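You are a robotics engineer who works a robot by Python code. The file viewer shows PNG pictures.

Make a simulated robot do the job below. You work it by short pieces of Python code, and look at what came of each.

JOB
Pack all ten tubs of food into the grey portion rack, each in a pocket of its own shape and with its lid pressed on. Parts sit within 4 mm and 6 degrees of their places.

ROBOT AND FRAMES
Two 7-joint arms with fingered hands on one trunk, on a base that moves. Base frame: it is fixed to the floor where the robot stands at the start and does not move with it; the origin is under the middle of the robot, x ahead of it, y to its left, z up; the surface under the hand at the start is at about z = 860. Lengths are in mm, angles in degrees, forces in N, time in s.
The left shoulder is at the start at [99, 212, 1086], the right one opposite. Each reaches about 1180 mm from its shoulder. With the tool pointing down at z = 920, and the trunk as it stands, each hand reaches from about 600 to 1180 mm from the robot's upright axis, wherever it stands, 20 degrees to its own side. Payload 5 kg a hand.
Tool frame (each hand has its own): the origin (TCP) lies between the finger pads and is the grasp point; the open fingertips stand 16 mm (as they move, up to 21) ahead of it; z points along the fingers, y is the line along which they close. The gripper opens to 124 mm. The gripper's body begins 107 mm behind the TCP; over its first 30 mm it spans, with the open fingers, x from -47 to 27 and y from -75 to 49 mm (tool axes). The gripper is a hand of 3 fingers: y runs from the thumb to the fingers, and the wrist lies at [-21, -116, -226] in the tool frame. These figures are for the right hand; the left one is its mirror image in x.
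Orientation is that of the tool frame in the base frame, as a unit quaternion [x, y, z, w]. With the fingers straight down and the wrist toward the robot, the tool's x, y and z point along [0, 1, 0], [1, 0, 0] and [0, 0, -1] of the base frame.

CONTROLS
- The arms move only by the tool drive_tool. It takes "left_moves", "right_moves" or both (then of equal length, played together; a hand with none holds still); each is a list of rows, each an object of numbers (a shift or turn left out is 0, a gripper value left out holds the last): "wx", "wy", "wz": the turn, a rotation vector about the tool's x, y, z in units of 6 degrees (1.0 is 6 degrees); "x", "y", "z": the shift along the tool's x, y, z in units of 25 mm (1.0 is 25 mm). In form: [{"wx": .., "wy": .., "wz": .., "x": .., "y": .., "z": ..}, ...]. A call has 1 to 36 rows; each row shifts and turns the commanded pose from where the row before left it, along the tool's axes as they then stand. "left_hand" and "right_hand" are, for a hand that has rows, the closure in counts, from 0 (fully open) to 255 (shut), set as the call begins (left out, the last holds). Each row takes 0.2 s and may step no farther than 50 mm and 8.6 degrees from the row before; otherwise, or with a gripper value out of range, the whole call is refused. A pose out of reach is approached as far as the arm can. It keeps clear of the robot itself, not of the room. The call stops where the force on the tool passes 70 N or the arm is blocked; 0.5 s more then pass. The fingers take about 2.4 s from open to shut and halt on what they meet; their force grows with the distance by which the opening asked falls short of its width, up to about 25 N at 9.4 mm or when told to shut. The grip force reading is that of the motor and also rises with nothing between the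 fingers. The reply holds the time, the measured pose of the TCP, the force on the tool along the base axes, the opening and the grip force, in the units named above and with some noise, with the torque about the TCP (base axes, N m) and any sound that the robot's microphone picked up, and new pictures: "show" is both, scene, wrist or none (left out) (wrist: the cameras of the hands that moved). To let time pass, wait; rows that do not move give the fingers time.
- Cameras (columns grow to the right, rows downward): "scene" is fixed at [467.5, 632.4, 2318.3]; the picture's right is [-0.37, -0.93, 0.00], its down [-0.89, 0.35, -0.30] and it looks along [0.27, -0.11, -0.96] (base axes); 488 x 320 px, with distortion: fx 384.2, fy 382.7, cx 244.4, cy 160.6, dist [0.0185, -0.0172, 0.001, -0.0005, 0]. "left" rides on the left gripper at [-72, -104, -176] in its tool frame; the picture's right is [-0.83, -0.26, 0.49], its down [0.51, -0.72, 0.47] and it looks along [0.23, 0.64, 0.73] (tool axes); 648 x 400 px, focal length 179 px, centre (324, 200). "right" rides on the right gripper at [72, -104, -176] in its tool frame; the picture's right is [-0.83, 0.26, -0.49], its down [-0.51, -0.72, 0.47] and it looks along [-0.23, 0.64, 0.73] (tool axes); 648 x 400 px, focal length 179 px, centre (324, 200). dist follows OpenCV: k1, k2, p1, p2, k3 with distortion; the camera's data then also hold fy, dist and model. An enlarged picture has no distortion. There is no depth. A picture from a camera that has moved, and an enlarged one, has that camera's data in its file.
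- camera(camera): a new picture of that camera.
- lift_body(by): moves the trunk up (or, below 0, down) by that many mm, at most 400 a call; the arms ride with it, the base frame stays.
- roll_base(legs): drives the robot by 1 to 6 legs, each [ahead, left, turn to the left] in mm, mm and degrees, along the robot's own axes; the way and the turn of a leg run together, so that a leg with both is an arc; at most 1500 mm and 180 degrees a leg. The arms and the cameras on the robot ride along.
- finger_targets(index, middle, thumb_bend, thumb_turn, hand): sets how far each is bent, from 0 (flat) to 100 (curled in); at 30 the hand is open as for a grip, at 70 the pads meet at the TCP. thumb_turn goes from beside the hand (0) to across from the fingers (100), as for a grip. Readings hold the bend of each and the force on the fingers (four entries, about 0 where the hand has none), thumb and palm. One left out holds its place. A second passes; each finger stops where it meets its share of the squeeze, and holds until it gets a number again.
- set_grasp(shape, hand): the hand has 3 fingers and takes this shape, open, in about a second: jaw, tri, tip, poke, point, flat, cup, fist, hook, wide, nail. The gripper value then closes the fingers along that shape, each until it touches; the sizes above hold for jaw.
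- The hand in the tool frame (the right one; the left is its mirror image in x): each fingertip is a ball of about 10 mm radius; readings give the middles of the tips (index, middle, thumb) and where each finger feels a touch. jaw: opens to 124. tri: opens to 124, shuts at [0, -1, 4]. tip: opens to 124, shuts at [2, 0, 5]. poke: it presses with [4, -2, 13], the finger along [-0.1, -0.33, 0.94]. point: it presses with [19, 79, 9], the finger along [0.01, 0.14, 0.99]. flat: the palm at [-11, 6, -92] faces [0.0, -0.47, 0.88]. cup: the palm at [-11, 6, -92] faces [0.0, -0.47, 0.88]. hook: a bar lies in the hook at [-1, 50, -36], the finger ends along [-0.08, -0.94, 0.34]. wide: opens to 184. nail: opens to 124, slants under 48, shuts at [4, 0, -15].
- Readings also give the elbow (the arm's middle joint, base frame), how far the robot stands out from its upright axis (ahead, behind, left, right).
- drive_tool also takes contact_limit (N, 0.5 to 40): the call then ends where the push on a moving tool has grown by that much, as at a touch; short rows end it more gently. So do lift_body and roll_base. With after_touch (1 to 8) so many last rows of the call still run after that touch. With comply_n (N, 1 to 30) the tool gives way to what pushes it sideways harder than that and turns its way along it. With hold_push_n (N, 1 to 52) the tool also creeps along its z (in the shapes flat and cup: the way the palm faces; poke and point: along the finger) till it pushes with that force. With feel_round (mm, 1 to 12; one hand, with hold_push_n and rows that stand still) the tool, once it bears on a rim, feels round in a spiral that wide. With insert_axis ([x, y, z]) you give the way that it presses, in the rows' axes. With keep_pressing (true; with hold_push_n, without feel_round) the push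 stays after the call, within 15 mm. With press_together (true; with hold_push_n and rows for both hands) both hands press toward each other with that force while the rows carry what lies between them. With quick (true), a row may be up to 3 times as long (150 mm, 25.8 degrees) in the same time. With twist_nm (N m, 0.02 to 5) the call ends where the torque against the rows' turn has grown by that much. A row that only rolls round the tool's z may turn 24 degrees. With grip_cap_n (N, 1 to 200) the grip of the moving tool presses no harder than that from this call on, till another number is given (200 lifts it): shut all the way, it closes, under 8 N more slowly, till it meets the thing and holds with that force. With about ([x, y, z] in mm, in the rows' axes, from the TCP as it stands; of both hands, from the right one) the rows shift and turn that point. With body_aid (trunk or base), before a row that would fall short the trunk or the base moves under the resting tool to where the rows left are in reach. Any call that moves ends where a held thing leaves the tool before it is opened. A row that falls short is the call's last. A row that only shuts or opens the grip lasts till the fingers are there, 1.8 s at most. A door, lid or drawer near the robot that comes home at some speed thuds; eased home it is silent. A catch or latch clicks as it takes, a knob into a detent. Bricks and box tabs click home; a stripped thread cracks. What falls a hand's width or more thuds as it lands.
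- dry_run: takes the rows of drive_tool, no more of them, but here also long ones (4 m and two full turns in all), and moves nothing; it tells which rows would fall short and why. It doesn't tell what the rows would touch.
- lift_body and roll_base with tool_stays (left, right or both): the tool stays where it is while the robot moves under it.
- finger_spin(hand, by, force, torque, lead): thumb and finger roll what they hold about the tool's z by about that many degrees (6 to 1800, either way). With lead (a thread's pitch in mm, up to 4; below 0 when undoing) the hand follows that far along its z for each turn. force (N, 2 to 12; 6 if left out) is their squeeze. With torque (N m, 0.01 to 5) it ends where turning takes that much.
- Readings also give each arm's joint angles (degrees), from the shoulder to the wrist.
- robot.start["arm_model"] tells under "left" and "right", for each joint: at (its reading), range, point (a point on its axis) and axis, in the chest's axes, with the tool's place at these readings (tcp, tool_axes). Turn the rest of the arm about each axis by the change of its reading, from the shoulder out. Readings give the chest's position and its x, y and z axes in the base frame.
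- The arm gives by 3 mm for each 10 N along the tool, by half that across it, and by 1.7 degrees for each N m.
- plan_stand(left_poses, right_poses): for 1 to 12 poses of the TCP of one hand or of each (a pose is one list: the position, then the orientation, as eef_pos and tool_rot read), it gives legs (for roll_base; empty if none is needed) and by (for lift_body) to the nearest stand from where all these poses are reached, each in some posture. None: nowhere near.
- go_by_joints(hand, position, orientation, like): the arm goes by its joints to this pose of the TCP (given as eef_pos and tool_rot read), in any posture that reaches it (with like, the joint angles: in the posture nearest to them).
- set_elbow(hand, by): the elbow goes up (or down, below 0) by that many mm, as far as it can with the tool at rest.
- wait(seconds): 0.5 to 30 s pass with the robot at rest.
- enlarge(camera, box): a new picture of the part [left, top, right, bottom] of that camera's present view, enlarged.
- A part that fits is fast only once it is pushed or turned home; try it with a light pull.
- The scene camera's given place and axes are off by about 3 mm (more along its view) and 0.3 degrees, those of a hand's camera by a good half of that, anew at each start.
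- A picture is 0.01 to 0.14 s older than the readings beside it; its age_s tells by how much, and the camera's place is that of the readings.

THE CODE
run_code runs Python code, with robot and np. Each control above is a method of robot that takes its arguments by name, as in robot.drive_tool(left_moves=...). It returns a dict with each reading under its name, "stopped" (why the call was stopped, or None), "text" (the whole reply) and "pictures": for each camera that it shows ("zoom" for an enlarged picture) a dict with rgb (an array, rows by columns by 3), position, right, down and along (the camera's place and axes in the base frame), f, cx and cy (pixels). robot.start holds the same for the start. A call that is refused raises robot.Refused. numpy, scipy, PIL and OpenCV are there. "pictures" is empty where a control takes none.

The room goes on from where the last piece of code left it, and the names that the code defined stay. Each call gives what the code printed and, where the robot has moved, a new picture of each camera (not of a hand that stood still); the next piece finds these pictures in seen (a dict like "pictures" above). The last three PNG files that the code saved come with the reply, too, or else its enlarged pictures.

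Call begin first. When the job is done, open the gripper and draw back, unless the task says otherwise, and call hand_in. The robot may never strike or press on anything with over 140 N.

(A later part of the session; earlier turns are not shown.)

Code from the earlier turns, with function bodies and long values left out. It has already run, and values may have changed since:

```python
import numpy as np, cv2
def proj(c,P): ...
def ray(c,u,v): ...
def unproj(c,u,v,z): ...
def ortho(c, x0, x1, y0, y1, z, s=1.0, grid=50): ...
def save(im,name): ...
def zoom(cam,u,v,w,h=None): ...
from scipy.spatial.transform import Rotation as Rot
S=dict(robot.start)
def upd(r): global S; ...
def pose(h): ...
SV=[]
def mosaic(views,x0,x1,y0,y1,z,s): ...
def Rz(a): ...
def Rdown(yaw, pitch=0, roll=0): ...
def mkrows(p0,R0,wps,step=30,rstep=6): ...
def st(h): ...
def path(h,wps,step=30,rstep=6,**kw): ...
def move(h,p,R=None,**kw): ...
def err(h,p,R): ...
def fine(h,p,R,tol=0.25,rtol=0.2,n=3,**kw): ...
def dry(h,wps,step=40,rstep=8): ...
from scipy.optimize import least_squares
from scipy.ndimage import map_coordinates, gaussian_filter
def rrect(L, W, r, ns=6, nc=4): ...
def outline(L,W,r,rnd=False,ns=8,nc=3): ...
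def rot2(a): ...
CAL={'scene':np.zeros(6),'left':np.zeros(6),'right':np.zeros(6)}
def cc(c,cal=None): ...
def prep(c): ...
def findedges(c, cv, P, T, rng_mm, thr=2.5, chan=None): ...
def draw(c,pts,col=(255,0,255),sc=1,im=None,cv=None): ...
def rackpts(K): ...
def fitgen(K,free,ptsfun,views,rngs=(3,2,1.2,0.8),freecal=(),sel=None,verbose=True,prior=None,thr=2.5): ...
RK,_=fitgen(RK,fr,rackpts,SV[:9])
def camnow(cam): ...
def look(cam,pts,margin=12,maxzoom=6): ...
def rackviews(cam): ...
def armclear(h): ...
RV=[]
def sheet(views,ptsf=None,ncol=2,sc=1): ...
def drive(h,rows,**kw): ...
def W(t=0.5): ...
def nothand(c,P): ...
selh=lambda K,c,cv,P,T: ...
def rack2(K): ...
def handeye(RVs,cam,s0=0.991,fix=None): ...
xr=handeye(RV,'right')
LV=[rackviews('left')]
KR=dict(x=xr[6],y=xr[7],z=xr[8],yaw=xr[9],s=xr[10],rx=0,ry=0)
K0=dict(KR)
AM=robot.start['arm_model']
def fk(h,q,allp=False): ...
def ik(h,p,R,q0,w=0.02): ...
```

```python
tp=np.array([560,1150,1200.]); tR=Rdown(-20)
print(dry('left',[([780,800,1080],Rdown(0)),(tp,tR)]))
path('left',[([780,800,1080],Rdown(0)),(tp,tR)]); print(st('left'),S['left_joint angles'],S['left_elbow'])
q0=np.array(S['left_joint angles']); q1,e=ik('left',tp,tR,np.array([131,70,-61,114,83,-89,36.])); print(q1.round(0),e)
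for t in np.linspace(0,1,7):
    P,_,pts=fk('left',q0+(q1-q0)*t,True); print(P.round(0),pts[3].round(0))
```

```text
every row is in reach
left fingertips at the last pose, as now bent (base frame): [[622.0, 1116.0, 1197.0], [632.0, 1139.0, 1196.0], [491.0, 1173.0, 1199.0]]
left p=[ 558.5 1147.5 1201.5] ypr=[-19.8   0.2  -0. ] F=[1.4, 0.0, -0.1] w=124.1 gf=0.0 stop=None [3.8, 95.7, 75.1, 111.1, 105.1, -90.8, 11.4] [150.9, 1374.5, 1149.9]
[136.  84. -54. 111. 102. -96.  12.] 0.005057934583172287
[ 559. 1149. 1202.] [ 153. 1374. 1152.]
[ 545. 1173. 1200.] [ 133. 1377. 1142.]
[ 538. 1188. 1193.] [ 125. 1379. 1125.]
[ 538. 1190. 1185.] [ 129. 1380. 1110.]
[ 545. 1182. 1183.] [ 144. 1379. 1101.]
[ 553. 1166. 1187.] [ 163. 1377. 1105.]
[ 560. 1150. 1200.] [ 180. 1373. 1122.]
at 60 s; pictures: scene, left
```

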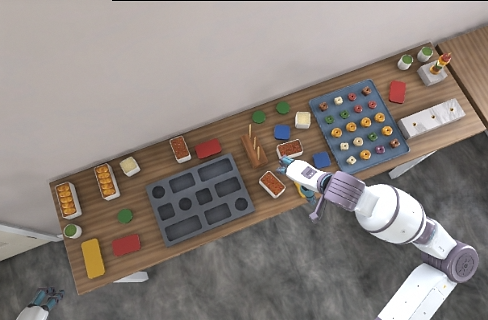

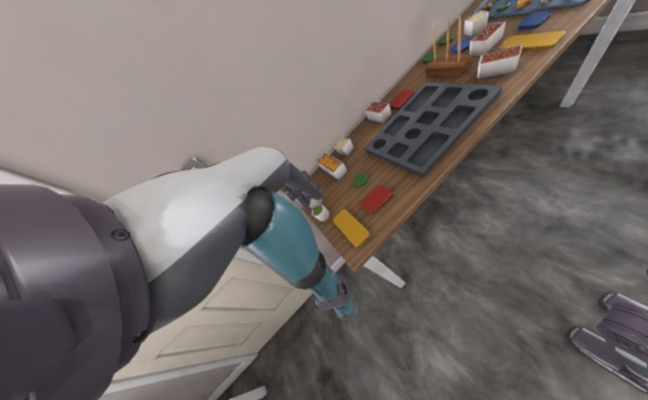

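```python
r=upd(robot.go_by_joints(hand='left',position=tp.tolist(),orientation=tR.as_quat().tolist(),like=q1.tolist()))
print(st('left'),S['left_joint angles'],S['left_elbow'])
move('left',[780,900,1100],Rdown(-20))
for p,R in [([850,720,1000],Rdown(-70)),([850,680,990],Rdown(25)),([880,660,980],Rdown(-20,15,0)),([850,720,1000],Rdown(-30,0,20)),([800,760,1150],Rdown(0)),([800,760,960],Rdown(0))]:
    t=dry('left',[(p,R)]).split('\n')[0]
    if 'every row' not in t: print('skip',p,t); continue
    move('left',p,R); W(); print(st('left'),err('left',p,R),armclear('left'))
    LV.append(rackviews('left'))
xl=handeye(LV,'left')
```

```text
left p=[ 559.1 1150.5 1199.6] ypr=[-19.9  -0.2  -0.3] F=[0.0, -0.4, -0.3] w=124.1 gf=0.2 stop=None [-34.3, 96.6, 117.3, 110.1, 102.9, -95.5, 12.2] [179.4, 1371.8, 1122.8]
left p=[ 849.   721.1 1001.3] ypr=[-70.1   0.1   0.1] F=[-0.3, -0.2, -0.6] w=124.1 gf=0.2 stop=None (np.float64(1.9748417658131328), 0.17939413827271433) (307, array([ 512.6, 1136.6, 1133.4]), [-48.2, 146.4, 98.4, 81.1, 107.0, -67.8, -23.2])
skip [850, 680, 990] left hand would fall short: row 7, 8, 9, 10, 11, 12 (row 7: joint 2 at its end (1 is at the shoulder); short by 4.0 mm and 4.0 degrees; another posture of the arm reaches the last pose; with body_aid the robot looks for a place from which the rows are in reach)
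skip [880, 660, 980] left hand would fall short: row 1, 2, 3, 4, 5, 6, 7 (row 1: joint 2 at its end (1 is at the shoulder); short by 4.0 mm and 3.0 degrees; another posture of the arm reaches the last pose; with body_aid the robot looks for a place from which the rows are in reach)
skip [850, 720, 1000] left hand would fall short: row 6 (row 6: joint 2 at its end (1 is at the shoulder); short by 1.0 mm and 7.0 degrees; another posture of the arm reaches the last pose; with body_aid the robot looks for a place from which the rows are in reach)
left p=[ 799.2  761.  1149.7] ypr=[ 0.2  0.1 -0.1] F=[0.8, 0.4, 0.5] w=124.1 gf=0.1 stop=None (np.float64(1.3152946437965525), 0.19850818081257604) (371, array([ 459.7, 1150.7, 1278.4]), [-24.6, 144.2, 86.6, 97.1, 82.7, -83.1, 62.0])
left p=[800.8 760.1 960.5] ypr=[ 0.2  0.1 -0.1] F=[0.0, 0.3, 0.4] w=124.1 gf=0.0 stop=None (np.float64(0.9486832980504779), 0.19850818081257604) (357, array([ 476.4, 1176.6, 1198.1]), [-35.6, 141.1, 79.8, 107.0, 68.9, -74.1, 72.6])
[-0.62 -0.75  0.12] [ 0.06  0.02 -0.09]
[ 0.9  -0.36  0.07] [-0.08  0.01  0.05]
[-0.47 -0.8  -0.42] [-0.05 -0.05  0.  ]
[-0.88  0.23  0.83] [-0.01 -0.03  0.02]
[0.26 0.1  0.01] [-0.09 -0.05 -0.05]
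[ 0.58 -0.08 -0.74] [ 0.04  0.02 -0.02]
[-0.36  0.5   0.07] [ 0.07 -0.03  0.05]
[0.58 1.16 0.06] [0.07 0.02 0.03]
[ 1.371100e+00  5.082000e-01  8.252000e-01 -2.750000e-02 -2.600000e-01
  1.438000e-01  8.073212e+02  6.862724e+02  8.861604e+02  1.253300e+00
  9.862000e-01]
at 81 s; pictures: scene, left, 227_zoom.png, 228_zoom.png, 229_zoom.png
```

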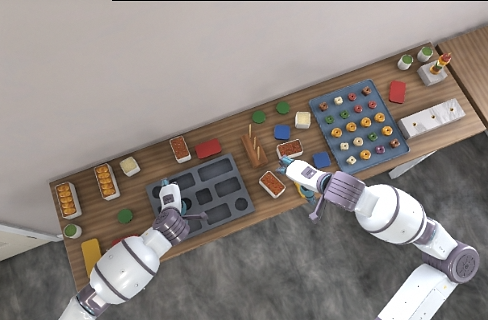

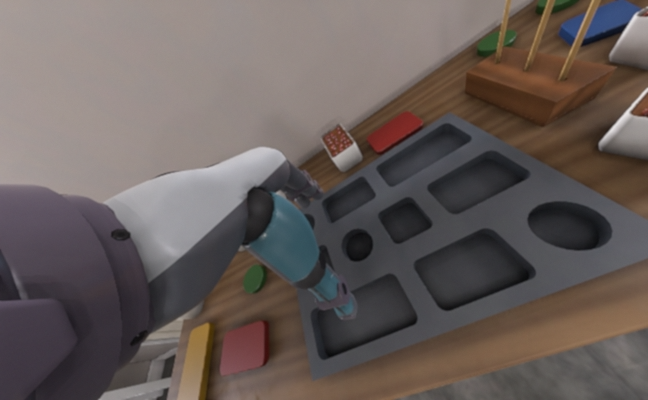

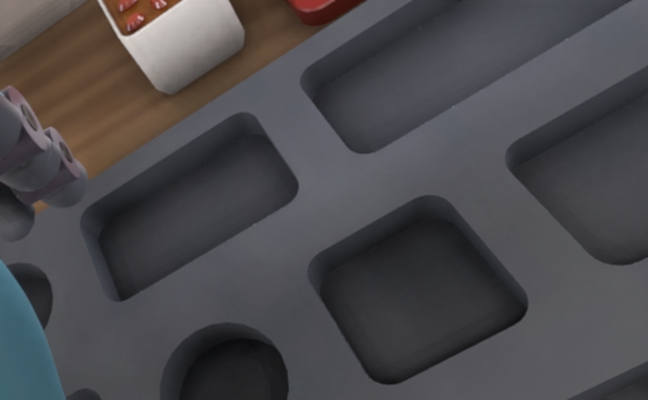

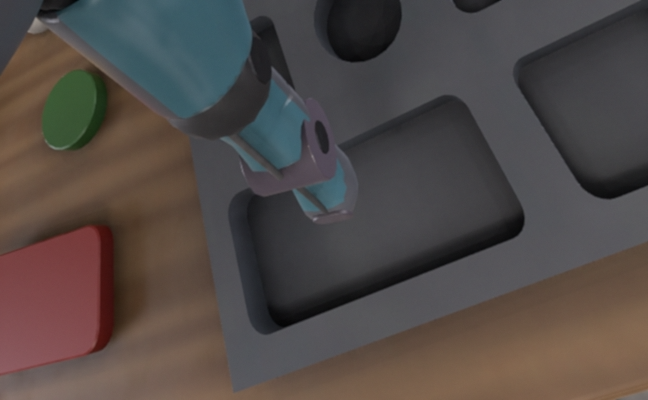

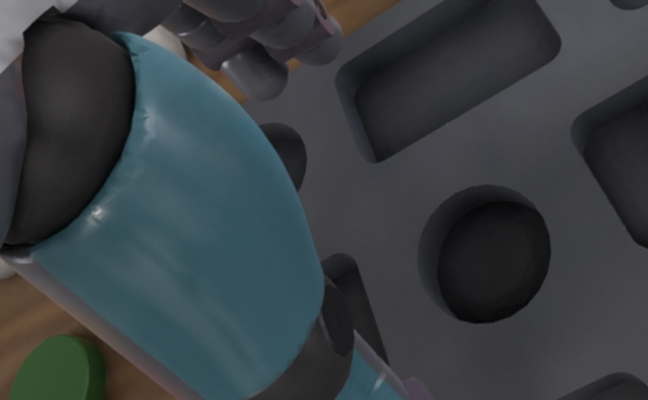

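```python
path('left',[([780,800,1100],Rdown(0)),(tp,tR)]); print(st('left'),S['left_joint angles'],S['left_elbow'])
q0=np.array(S['left_joint angles']); tp2=np.array([640,1020,1200.])
q1,e=ik('left',tp2,tR,np.array([131,60,-61,114,83,-89,36.])); print(q1.round(0),e)
for t in np.linspace(0,1,7):
    P,_,pts=fk('left',q0+(q1-q0)*t,True); print(P.round(0),pts[3].round(0))
r=upd(robot.go_by_joints(hand='left',position=tp2.tolist(),orientation=tR.as_quat().tolist(),like=[float(a) for a in q1]))
print(st('left'),S['left_joint angles'],S['left_elbow'])
```

```text
left p=[ 561.5 1152.5 1198.8] ypr=[-20.    0.1  -0.1] F=[-0.9, -0.3, 0.1] w=124.1 gf=0.0 stop=None [-10.0, 95.8, 90.1, 110.1, 104.4, -92.3, 10.9] [162.5, 1373.8, 1140.2]
[136.  67. -55. 110.  94. -96.  25.] 0.0026273252420299428
[ 561. 1151. 1199.] [ 162. 1372. 1140.]
[ 545. 1193. 1185.] [ 130. 1378. 1114.]
[ 545. 1208. 1160.] [ 128. 1379. 1075.]
[ 566. 1189. 1141.] [ 160. 1374. 1042.]
[ 598. 1140. 1141.] [ 214. 1364. 1037.]
[ 626. 1076. 1163.] [ 271. 1348. 1070.]
[ 640. 1020. 1200.] [ 309. 1328. 1139.]
left p=[ 641.4 1021.2 1198.9] ypr=[-20.    0.2  -0. ] F=[-0.3, -0.1, 0.4] w=124.1 gf=0.1 stop=None [27.0, 120.0, 31.3, 111.9, 115.7, -60.9, 16.7] [166.7, 1303.6, 1352.0]
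at 96 s; pictures: scene, left
```

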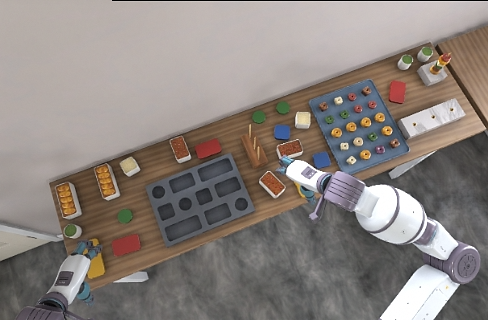

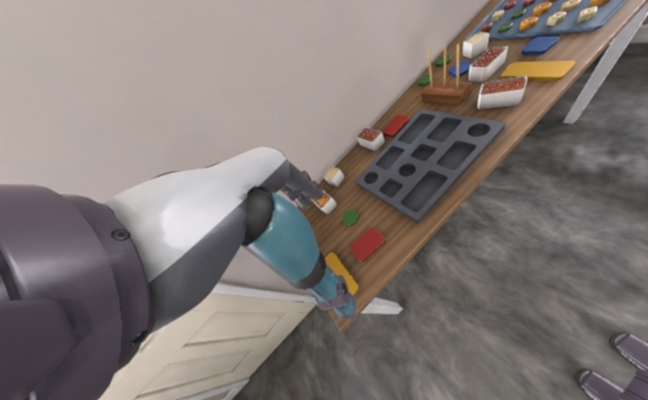

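```python
move('left',[560,1150,1200],tR)
upd(robot.set_elbow(hand='left',by=-200)); print(st('left'),S['left_joint angles'],S['left_elbow'])
q0=np.array(S['left_joint angles']); tp2=np.array([720,760,1150.])
q1,e=ik('left',tp2,Rdown(0),np.array([125,30,-65,110,70,-95,70.])); print(q1.round(0),e)
for t in np.linspace(0,1,7):
    P,_,pts=fk('left',q0+(q1-q0)*t,True); print(P.round(0),pts[3].round(0))
```

```text
left p=[ 556.9 1149.9 1199.5] ypr=[-20.   0.   0.] F=[0.5, 0.8, 0.1] w=124.1 gf=0.0 stop=None [-39.2, 96.5, 122.0, 110.7, 102.5, -95.8, 12.2] [180.1, 1371.7, 1119.4]
[ 135.   36.  -63.  109.   71. -105.   65.] 0.0015526253432063964
[ 557. 1148. 1201.] [ 178. 1371. 1122.]
[ 522. 1241. 1166.] [ 105. 1379. 1087.]
[ 521. 1277. 1086.] [  93. 1372.  998.]
[ 584. 1217. 1017.] [ 167. 1344.  916.]
[ 673. 1071. 1019.] [ 302. 1296.  904.]
[ 720.  893. 1082.] [ 435. 1231.  992.]
[ 720.  760. 1150.] [ 498. 1155. 1162.]
at 103 s; pictures: scene, left
```

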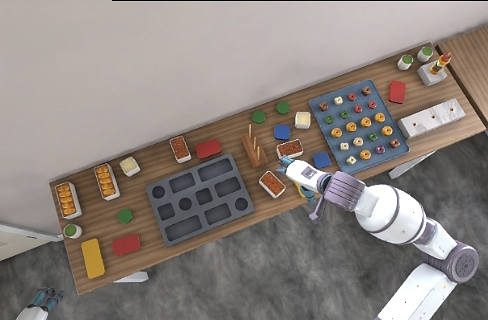

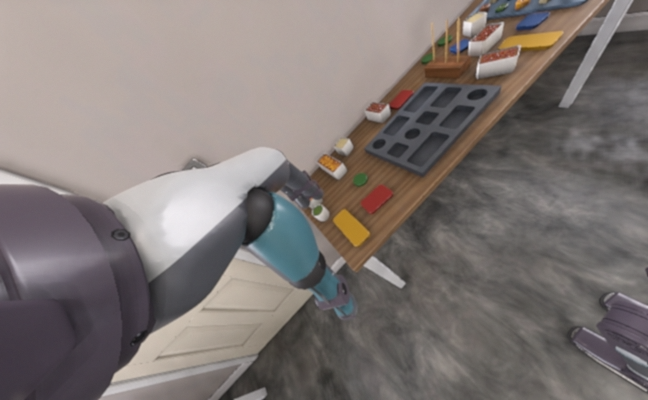

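```python
def js(h): print(st(h),S[h+'_joint angles'],S[h+'_elbow'])
upd(robot.set_elbow(hand='left',by=100)); js('left')
move('left',[430,1300,1150],Rdown(-20)); js('left')
upd(robot.set_elbow(hand='left',by=-250)); js('left')
```

```text
left p=[ 558.2 1149.  1199.3] ypr=[-20.   0.   0.] F=[0.5, 0.4, 0.6] w=124.1 gf=0.0 stop=None [53.9, 104.9, 16.8, 110.8, 113.8, -78.8, 6.6] [95.7, 1361.8, 1218.4]
left p=[ 428.9 1298.9 1150.2] ypr=[-20.1  -0.3  -0. ] F=[0.4, -0.3, -0.4] w=124.1 gf=0.0 stop=None [37.2, 74.5, 60.5, 109.4, 98.5, -115.2, -3.8] [119.7, 1367.7, 982.1]
left p=[ 428.8 1300.  1151.2] ypr=[-20.   -0.3  -0. ] F=[-0.1, 0.0, 0.7] w=124.1 gf=0.0 stop=None [37.2, 74.5, 60.5, 109.4, 98.5, -115.3, -3.8] [119.7, 1367.7, 982.1]
at 110 s; pictures: scene, left
```

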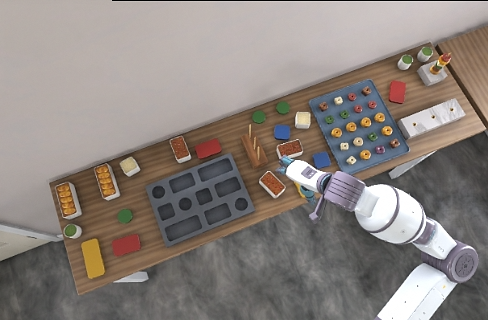

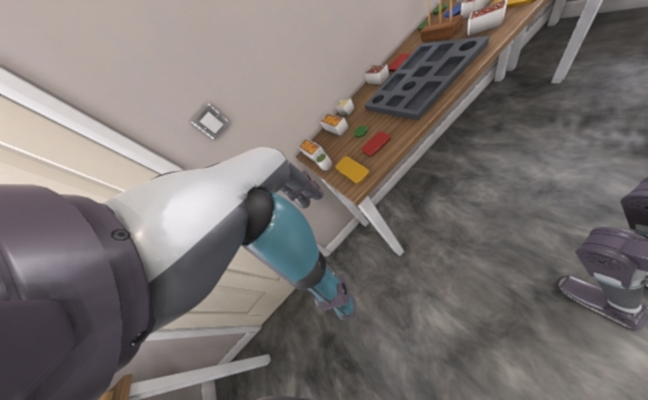

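```python
move('left',[480,1250,1060],Rdown(-20,-35)); js('left')
upd(robot.set_elbow(hand='left',by=-100)); js('left')
move('left',[560,1050,1060],Rdown(-20,-35)); js('left')
```

```text
left p=[ 480.8 1250.4 1058.8] ypr=[-19.7 -35.2   0. ] F=[0.7, 0.9, -0.2] w=124.1 gf=0.1 stop=None [33.3, 46.7, 66.0, 125.1, 92.6, -88.2, -12.5] [100.8, 1273.5, 775.6]
left p=[ 480.7 1250.8 1058.7] ypr=[-20.1 -35.   -0.1] F=[-0.6, 0.2, -0.3] w=124.1 gf=0.1 stop=None [54.5, 39.3, 61.9, 124.8, 84.8, -106.8, -13.1] [226.3, 1228.4, 754.0]
left p=[ 561.1 1048.9 1061.2] ypr=[-19.9 -34.8   0.2] F=[0.1, 0.1, 1.1] w=124.1 gf=0.0 stop=None [52.4, 43.4, 35.3, 142.1, 70.8, -88.2, 10.2] [221.2, 1245.8, 771.5]
at 115 s; pictures: scene, left
```

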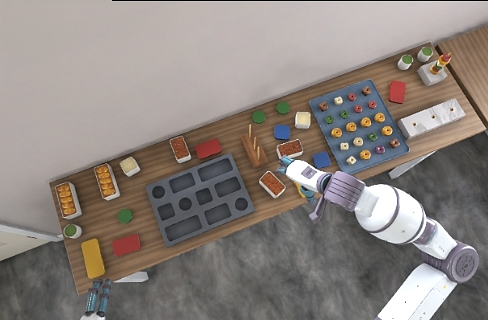

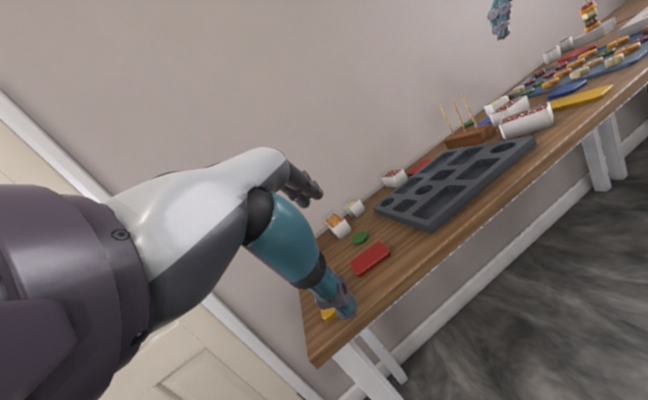

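```python
move('left',[680,900,1100],Rdown(-10,-35)); js('left')
move('left',[720,850,1100],Rdown(0,-10)); js('left')
upd(robot.set_elbow(hand='left',by=150)); js('left')
```

```text
left p=[ 680.6  901.3 1100.1] ypr=[-10.  -35.   -0.2] F=[0.8, 0.3, 0.3] w=124.1 gf=0.0 stop=None [83.3, 40.8, -10.6, 138.8, 38.7, -94.3, 34.4] [391.8, 1205.9, 858.6]
left p=[ 719.9  850.1 1099. ] ypr=[  0.2 -10.    0.1] F=[-1.0, 0.1, 0.4] w=124.1 gf=0.1 stop=None [108.1, 37.1, -35.4, 121.2, 48.4, -113.6, 50.4] [478.6, 1172.9, 988.1]
left p=[ 721.1  849.4 1099.8] ypr=[  0.2 -10.1   0.1] F=[0.5, 0.7, 0.3] w=124.1 gf=0.1 stop=None [131.6, 51.2, -67.0, 121.3, 62.9, -93.7, 64.1] [423.3, 1250.1, 1131.6]
at 121 s; pictures: scene, left
```

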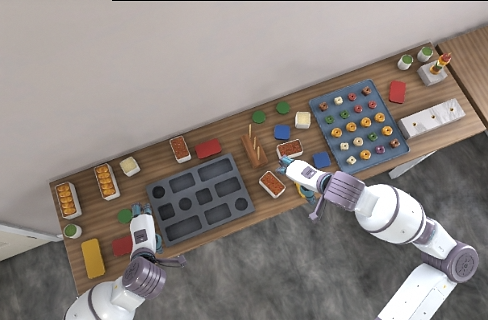

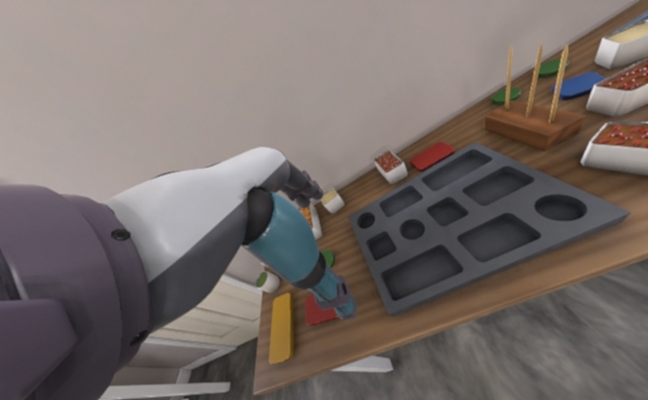

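```python
KR=dict(x=808.2,y=686.1,z=885.6,yaw=1.12,s=0.99,rx=0,ry=0); K0=dict(KR)
RK.update(x=KR['x'],y=KR['y'],z=KR['z'])
def scenecal():
    # initial: translate
    c=cc(SV[0],np.zeros(6)); M=np.stack([c['right'],c['down'],c['along']],1)
    CAL['scene']=np.r_[M.T@np.array([KR['x']-802.5,KR['y']-681.8,-3]),0,0,0]
    _,cal=fitgen(KR,[],rack2,SV[:9],rngs=(4,2,1.2,0.8),freecal=['scene']); CAL['scene']=cal['scene']; print(cal['scene'].round(3))
scenecal()
def Rof(K): return Rot.from_euler('ZYX',[K['yaw'],K.get('ry',0),K.get('rx',0)],degrees=True)
def prism(K,C):
    # K: x,y,z(bottom centre),yaw,rx,ry,L,W,r,H,ft,fb,t(wall,tubs), rnd ; C camera position
    R=Rof(K); o=np.array([K['x'],K['y'],K['z']]); c=R.inv().apply(C-o)
    rnd=K['rnd']; Wd=K['W']; L=Wd if rnd else K['L']; r=Wd/2 if rnd else K['r']; H=K['H']
    p,n=rrect(L,Wd,r,0,14) if rnd else rrect(L,Wd,r,12,3)
    T=np.c_[-n[:,1],n[:,0],np.zeros(len(p))]
    a=((c[:2]-p)*n).sum(1); front=a>0; cosv=a/np.linalg.norm(c[:2]-p,axis=1)
    Ps=[];Ts=[];V=[];G=[]
    for top in(1,0):
        f=K['ft'] if top else K['fb']; zc=H-f if top else f; b=c[2]-zc; d=np.hypot(a,b)
        u,v=(b/d,-a/d) if top else (b/d,-a/d)
        s=np.sign(u+1e-9); u=u*s; v=v*s
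        tp=0 if top else K.get('tap',0)
        Ps.append(np.c_[p+n*((u-1)*f-tp)[:,None],zc+v*f]); Ts.append(T)
        above=c[2]>(H if top else 0)
        V.append(((~front if above else front) if top else (front if above else ~front))&(abs(cosv)>0.02)); G.append(np.full(len(p),0 if top else 1))
    # inner rim (tubs), near side
    Ps.append(np.c_[p-n*K.get('t',0),np.full(len(p),H)]); Ts.append(T); V.append(front&(K.get('t',0)>0)&(cosv>0.15)); G.append(np.full(len(p),2))
    zs=np.linspace(0.2,0.8,6)*H
    for q,(sx,sy) in enumerate([(1,1),(-1,1),(-1,-1),(1,-1)]):
        cen=np.array([sx*(Wd/2-r),sy*(L/2-r)]); dv=c[:2]-cen; D=np.linalg.norm(dv); an=np.arctan2(dv[1],dv[0]); da=np.arccos(min(1,r/D))
        for sg in(1,-1):
            th=an+sg*da; nn=np.array([np.cos(th),np.sin(th)])
            Ps.append(np.c_[cen+nn*(r-K.get('tap',0)*(1-zs/H))[:,None],zs]); Ts.append(np.tile([0,0,1.],(6,1)))
            V.append(np.full(6,((th-q*np.pi/2)%(2*np.pi)<np.pi/2) and D>r*1.5)); G.append(np.full(6,3))
    return R.apply(np.vstack(Ps))+o,R.apply(np.vstack(Ts)),np.concatenate(V),np.concatenate(G)
def fitobj(K,free,views,rngs=(4,2.5,1.5,0.8),groups=(0,1,2,3),occ=None,verbose=True,nuis=False,thr=4,prior=None,ret=False):
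    K=dict(K); cvs=[cc(c) if 'cv' not in c else c['cv'] for c in views]; sh=np.zeros((len(views),3))
    for rng in rngs:
        obs=[]
        for j,(c,cv) in enumerate(zip(views,cvs)):
            cv=dict(cv,position=cv['position']+sh[j])
            P,T,V,G=prism(K,cv['position']); V=V&np.isin(G,groups)&nothand(c,P)
            if occ is not None: V&=~occ(c,cv,P)
            if rng>2: V&=G!=2
            s=np.where(V)[0]
            if len(s)==0: continue
            i,q,n=findedges(c,cv,P[s],T[s],rng,thr)
            if len(i)>3: obs.append((j,s[i],q,n,((P[s[i]]-cv['position'])@cv['along'])/cv['f']))
        nf=len(free)
        def res(x,split=False):
            K2=dict(K); K2.update(zip(free,x)); out=[]
            for j,i,q,n,m in obs:
                cv=dict(cvs[j],position=cvs[j]['position']+(x[nf+3*j:nf+3*j+3] if nuis else 0))
                out.append(((proj(cv,prism(K2,cv['position'])[0][i])-q)*n).sum(1)*m)
            if split: return out
            if nuis: out.append(x[nf:]*0.15)
            if prior: out.append(np.array([(K2[k]-v[0])*v[1] for k,v in prior.items()]))
            return np.concatenate(out)
        x0=np.r_[[K[k] for k in free],sh.ravel() if nuis else []]
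        sol=least_squares(res,x0,loss='soft_l1' if rng>2 else 'cauchy',f_scale=max(0.15,rng/6),max_nfev=12)
        K.update(zip(free,map(float,sol.x)))
        if nuis: sh=sol.x[nf:].reshape(-1,3)
    rr=res(sol.x,True)
    K['q']=[(len(a),round(float(np.median(abs(a))),2)) for a in rr]
    if verbose: print({k:round(K[k],2) for k in free},K['q'], sh.round(1).tolist() if nuis else '')
    return K
def vis(K):
    def f(c):
        P,T,V,G=prism(K,(c['cv'] if 'cv' in c else cc(c))['position']); return P[V]
    return f
ZT=864.
DIM={'tL':dict(L=128,W=52,r=8,H=48,ft=0,fb=0.5,t=1.8,rnd=False),'tM':dict(L=90,W=52,r=8,H=48,ft=0,fb=0.5,t=1.8,rnd=False),'tS':dict(L=52,W=52,r=8,H=48,ft=0,fb=.5,t=1.8,rnd=False),'tR':dict(L=46,W=46,r=23,H=48,ft=0,fb=.5,t=1.8,rnd=True),
'lL':dict(L=135,W=59,r=11,H=12,ft=1,fb=0,rnd=False),'lM':dict(L=97,W=59,r=11,H=12,ft=1,fb=0,rnd=False),'lS':dict(L=59,W=59,r=11,H=12,ft=1,fb=0,rnd=False),'lR':dict(L=53,W=53,r=26,H=12,ft=1,fb=0,rnd=True)}
# top-face centres from the mosaics (x,y at z=875 in nominal scene cam), yaw
def m2(u,v,y1): return np.array([1120-v/1.8,y1-u/1.8,875])
init={'L1':('tL',m2(151,234,1240),90),'L2':('tL',m2(435,204,1240),91),'S1':('tS',m2(617,156,1240),12),'M1':('tM',m2(993,164,1240),91),'R1':('tR',m2(127,454,1240),0),
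'M2':('tM',m2(280,657,560),113),'M3':('tM',m2(504,460,560),-3),'S2':('tS',m2(690,283,560),-26),'R2':('tR',m2(624,127,0),0),'R3':('tR',m2(801,120,0),0),
'yel1':('lL',m2(221,684,1240),88),'red1':('lM',m2(447,683,1240),-3),'grn1':('lR',m2(493,495,1240),0),'red2':('lM',m2(1181,247,1240),1),'grn2':('lR',m2(389,152,560),0),'grn3':('lR',m2(582,149,560),0),
'blu1':('lS',m2(500,325,560),-27),'blu2':('lS',m2(677,622,560),-6),'yel2':('lL',m2(486,702,560),91),'red3':('lM',m2(423,339,0),56)}
O={}
for k,(ty,p,yaw) in init.items():
    c0=cc(SV[0],np.zeros(6)); uv=proj(c0,p); P=unproj(cc(SV[0]),*uv,ZT+DIM[ty]['H'])
    O[k]=dict(DIM[ty],x=P[0],y=P[1],z=ZT,yaw=yaw,ty=ty)
    print(k,end=' '); O[k]=fitobj(O[k],['x','y','W','H']+([] if O[k]['rnd'] else ['yaw','L','r']),SV)
```

```text
n 824 med|r| 0.046 per view [(50, 0.1), (28, 0.05), (231, 0.05), (97, 0.06), (257, 0.04), (69, 0.07), (92, 0.03)]
[-5.358 -2.656  4.989  0.013 -0.041 -0.078]
L1 {'x': 980.85, 'y': 1146.87, 'W': 54.07, 'H': 42.82, 'yaw': 90.29, 'L': 130.02, 'r': 8.12} [(101, 0.02), (5, 0.05)] 
L2 {'x': 997.76, 'y': 993.17, 'W': 54.09, 'H': 42.76, 'yaw': 90.73, 'L': 129.97, 'r': 8.12} [(30, 0.03), (101, 0.03)] 
S1 {'x': 1024.34, 'y': 894.71, 'W': 54.01, 'H': 42.68, 'yaw': 9.91, 'L': 54.11, 'r': 8.23} [(96, 0.04), (92, 0.05)] 
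M1 {'x': 1019.76, 'y': 691.03, 'W': 54.12, 'H': 43.08, 'yaw': 91.42, 'L': 91.85, 'r': 8.4} [(65, 0.08), (89, 0.05)] 
R1 {'x': 862.32, 'y': 1159.34, 'W': 47.78, 'H': 42.77} [(54, 0.04), (17, 0.11)] 
M2 {'x': 755.93, 'y': 411.56, 'W': 54.22, 'H': 42.49, 'yaw': 112.02, 'L': 92.36, 'r': 8.32} [(19, 0.04), (100, 0.03), (37, 0.04)] 
M3 {'x': 859.8, 'y': 293.41, 'W': 54.34, 'H': 42.42, 'yaw': -3.53, 'L': 92.35, 'r': 8.25} [(8, 0.03), (48, 0.1), (88, 0.05), (23, 0.05)] 
S2 {'x': 957.59, 'y': 193.18, 'W': 53.89, 'H': 43.32, 'yaw': -23.25, 'L': 53.96, 'r': 8.01} [(101, 0.07), (101, 0.09)] 
R2 {'x': 1040.8, 'y': -315.49, 'W': 47.51, 'H': 45.34} [(18, 0.35), (92, 0.12), (58, 0.09)] 
R3 {'x': 1044.34, 'y': -411.4, 'W': 47.57, 'H': 45.66} [(64, 0.13), (92, 0.12)] 
yel1 {'x': 746.11, 'y': 1123.46, 'W': 60.67, 'H': 0.12, 'yaw': 87.51, 'L': 136.29, 'r': 11.5} [(72, 0.04), (19, 0.02)] 
red1 {'x': 746.77, 'y': 998.12, 'W': 60.22, 'H': -1.05, 'yaw': -4.99, 'L': 99.06, 'r': 11.73} [(36, 0.11), (72, 0.04)] 
grn1 {'x': 852.51, 'y': 972.21, 'W': 54.24, 'H': -1.0} [(47, 0.05)] 
red2 {'x': 991.47, 'y': 588.43, 'W': 60.44, 'H': -0.78, 'yaw': -0.16, 'L': 98.0, 'r': 11.27} [(15, 0.11), (60, 0.08), (37, 0.13)] 
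grn2 {'x': 1044.89, 'y': 347.01, 'W': 54.05, 'H': -0.97} [(67, 0.09), (67, 0.08)] 
grn3 {'x': 1042.22, 'y': 241.8, 'W': 53.32, 'H': 11.33} [(17, 0.2), (68, 0.16), (18, 0.18)] 
blu1 {'x': 947.62, 'y': 285.21, 'W': 59.76, 'H': 2.2, 'yaw': -25.93, 'L': 60.57, 'r': 12.01} [(47, 0.09), (71, 0.1), (6, 0.08)] 
blu2 {'x': 781.86, 'y': 186.13, 'W': 60.53, 'H': 0.14, 'yaw': -7.48, 'L': 60.51, 'r': 11.67} [(71, 0.06), (71, 0.07)] 
yel2 {'x': 737.72, 'y': 291.64, 'W': 60.56, 'H': -0.15, 'yaw': 90.71, 'L': 136.26, 'r': 11.22} [(45, 0.08), (56, 0.07)] 
red3 {'x': 938.98, 'y': -233.91, 'W': 63.9, 'H': -0.23, 'yaw': 56.2, 'L': 98.85, 'r': 12.36} [(65, 0.08), (25, 0.05), (59, 0.06), (5, 0.16)]
at 121 s; pictures: none, as the robot has not moved
```

```python
def corners(K):
    R=Rof(K); L=K['W'] if K['rnd'] else K['L']
    return R.apply([[a*K['W']/2,b*L/2,z] for a in(-1,1) for b in(-1,1) for z in(0,K['H'])])+[K['x'],K['y'],K['z']]
def lookat(cam,K,m=8): return look(cam,corners(K),m)
for k in O:
    if O[k]['ty'][0]=='l':
        O[k].update(H=11,W=60 if not O[k]['rnd'] else 54); O[k]['x']-=2.5
OV={k:[] for k in O}
for p,R in [([780,1130,960],Rdown(0)),([900,1080,980],Rdown(-50))]:
    print(dry('left',[(p,R)]).split('\n')[0])
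    if p[0]==780: move('left',[760,1100,1080],Rdown(0))
    move('left',p,R); W(); js('left')
    for k in('red1','grn1','yel1','S1','L2','M1'):
        z=lookat('left',O[k])
        if z is not None: OV[k].append(z)
save(sheet(OV['red1']+OV['grn1']+OV['S1']),'a.png')
```

```text
every row is in reach
left p=[ 779.8 1130.1  959. ] ypr=[ 0.2  0.  -0.2] F=[0.3, -0.3, 0.0] w=124.1 gf=0.1 stop=None [117.7, 72.1, -68.0, 104.0, 71.6, -72.4, 32.3] [279.6, 1345.6, 1077.2]
every row is in reach
left p=[ 899.  1080.   979.4] ypr=[-50.2  -0.    0.1] F=[1.0, -0.4, -0.8] w=124.1 gf=0.1 stop=None [120.1, 51.1, -64.0, 68.2, 99.4, -77.8, -34.8] [422.9, 1250.6, 1072.6]
at 129 s; pictures: scene, left, a.png
```

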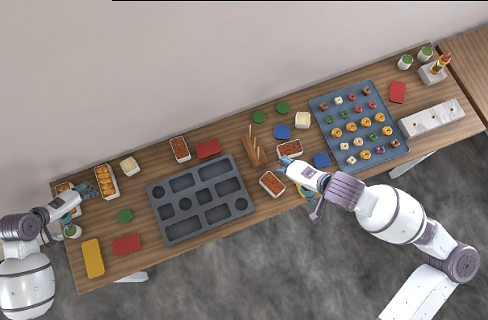

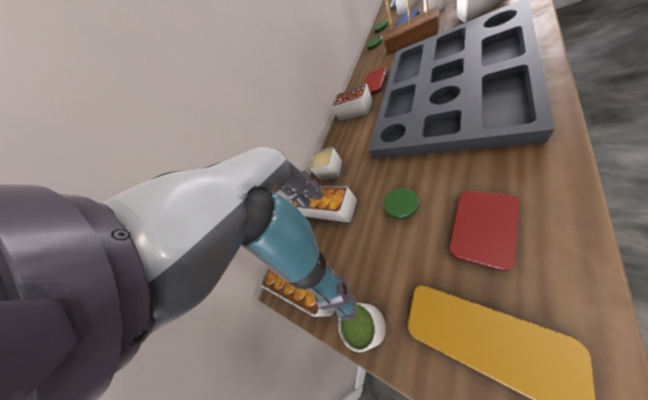

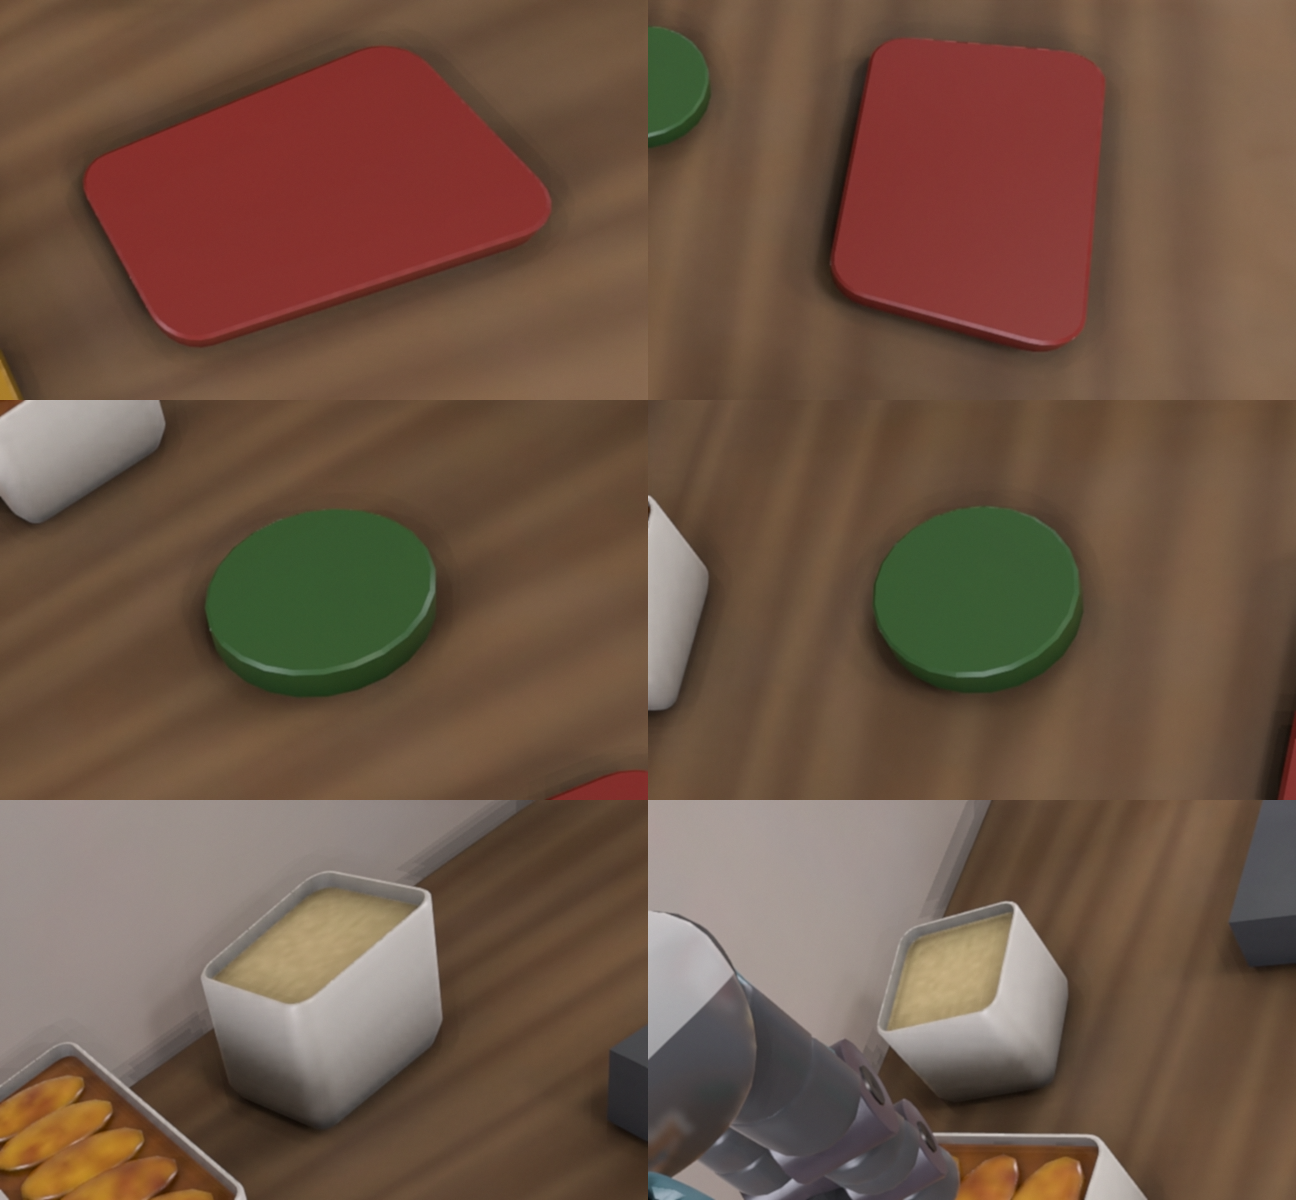

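```python
MODE=['rgb']
def prep(c):
    if 'g' not in c: c['g']=gaussian_filter(c['rgb'].astype(np.float32),(0.8,0.8,0))
    if MODE[0]=='rgb': return c['g']
    g=gaussian_filter(c['g'],(0.6,0.6,0)); return 300*g/(g.sum(-1,keepdims=True)+15)
def fitlid(K,free,views,coarse=(4,2.5,1.5),finer=(0.6,),**kw):
    MODE[0]='chroma'
    try: K=fitobj(K,free,views,rngs=coarse,**dict(kw,verbose=False,thr=1.5))
    finally: MODE[0]='rgb'
    return fitobj(K,free,views,rngs=finer,**dict(kw,thr=2))
OV['red2'].append(lookat('left',O['red2']))
for k in('yel2','blu2','M2','M3','red2','blu1','grn2','grn3'):
    z=lookat('right',O[k])
    if z is not None: OV[k].append(z)
def near(K,views): 
    out=[]
    for c in views:
        u,v=proj(cc(c),[K['x'],K['y'],K['z']+10])
        if -40<u<528 and -40<v<360: out.append(c)
    return out
for k in('red1','grn1','yel1','red2','blu2'):
    print(k,end=' '); K=fitlid(O[k],['x','y','z','W','H']+([] if O[k]['rnd'] else ['yaw','L','r']),near(O[k],SV)+OV[k],nuis=True); O[k+'_f']=K
for k in('S1','L2','M1','M2'):
    print(k,end=' '); K=fitobj(dict(O[k],tap=0),['x','y','z','W','H','yaw','L','r','t','tap'],near(O[k],SV)+OV[k],nuis=True); O[k+'_f']=K
save(np.vstack([sheet(OV['red2'],vis(O['red2_f'])),sheet(OV['grn1'],vis(O['grn1_f'])),sheet(OV['S1'],vis(O['S1_f']))]),'a.png')
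```

```text
red1 {'x': 745.47, 'y': 996.53, 'z': 860.33, 'W': 59.94, 'H': 9.95, 'yaw': -4.79, 'L': 98.35, 'r': 11.73} [(35, 0.06), (72, 0.08), (72, 0.05), (72, 0.04)] [[-0.3, -0.2, 1.0], [0.2, 0.4, -0.7], [-0.1, 0.1, 0.3], [0.2, -0.2, -0.3]]
grn1 {'x': 850.25, 'y': 971.34, 'z': 860.22, 'W': 53.59, 'H': 11.12} [(49, 0.12), (67, 0.06), (67, 0.07)] [[-0.1, 0.7, 0.2], [0.0, -0.0, -0.0], [0.0, -0.4, -0.1], [0.2, -0.3, 0.2]]
yel1 {'x': 745.26, 'y': 1121.82, 'z': 866.24, 'W': 59.83, 'H': 4.45, 'yaw': 87.66, 'L': 136.72, 'r': 12.25} [(72, 0.22), (18, 0.16), (49, 0.24), (50, 0.05)] [[-0.6, -0.5, 0.0], [0.1, -0.4, -0.1], [0.4, -0.1, 0.6], [0.1, 0.7, -1.5]]
red2 {'x': 989.78, 'y': 588.77, 'z': 862.43, 'W': 62.39, 'H': 3.86, 'yaw': -0.01, 'L': 97.79, 'r': 12.71} [(14, 0.13), (60, 0.09), (38, 0.1), (38, 0.43), (56, 0.35)] [[0.5, 0.1, 0.2], [0.4, 0.2, 0.3], [0.6, 0.2, 0.2], [-1.1, -0.6, -0.2], [0.0, -0.5, -0.2]]
blu2 code24:31: RuntimeWarning: invalid value encountered in arccos
  cen=np.array([sx*(Wd/2-r),sy*(L/2-r)]); dv=c[:2]-cen; D=np.linalg.norm(dv); an=np.arctan2(dv[1],dv[0]); da=np.arccos(min(1,r/D))
{'x': 780.25, 'y': 188.33, 'z': 861.26, 'W': 60.47, 'H': 9.86, 'yaw': -7.52, 'L': 60.43, 'r': 11.98} [(71, 0.05), (71, 0.05), (30, 0.19)] [[-0.1, -0.2, 0.0], [-0.0, -0.1, 0.0], [-0.0, 0.2, -0.1]]
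S1 {'x': 1023.89, 'y': 894.83, 'z': 863.7, 'W': 53.25, 'H': 44.5, 'yaw': 9.89, 'L': 53.88, 'r': 7.63, 't': -1651.22, 'tap': 0.0} [(67, 0.03), (63, 0.05), (70, 0.09), (52, 0.04)] [[-0.3, 0.2, 0.2], [-0.0, 0.3, -0.2], [-0.1, -1.2, 0.6], [3.8, -3.7, -3.1]]
L2 {'x': 996.99, 'y': 993.23, 'z': 863.17, 'W': 53.86, 'H': 45.11, 'yaw': 90.83, 'L': 129.57, 'r': 7.12, 't': -1864504.57, 'tap': 0.45} [(21, 0.06), (72, 0.03), (71, 0.08), (33, 0.02)] [[-0.4, 0.3, 0.0], [-0.4, 0.4, 0.0], [2.6, -1.1, -1.0], [0.3, -0.1, 0.6]]
M1 {'x': 1020.42, 'y': 691.06, 'z': 859.72, 'W': 54.11, 'H': 46.94, 'yaw': 91.48, 'L': 90.48, 'r': 6.98, 't': -463349.3, 'tap': 0.06} [(48, 0.02), (72, 0.03), (50, 0.04), (68, 0.05)] [[-0.1, -0.2, 0.1], [-0.1, 0.1, -0.2], [1.9, -2.7, -2.3], [-0.2, 0.5, 0.6]]
M2 {'x': 755.21, 'y': 411.86, 'z': 867.1, 'W': 54.14, 'H': 41.93, 'yaw': 112.0, 'L': 92.22, 'r': 8.41, 't': 608242.53, 'tap': -0.01} [(72, 0.03), (26, 0.01), (72, 0.02)] [[-0.2, -0.2, 0.1], [-0.2, -0.0, -0.0], [2.1, 0.2, -0.0]]
at 129 s; pictures: a.png
```

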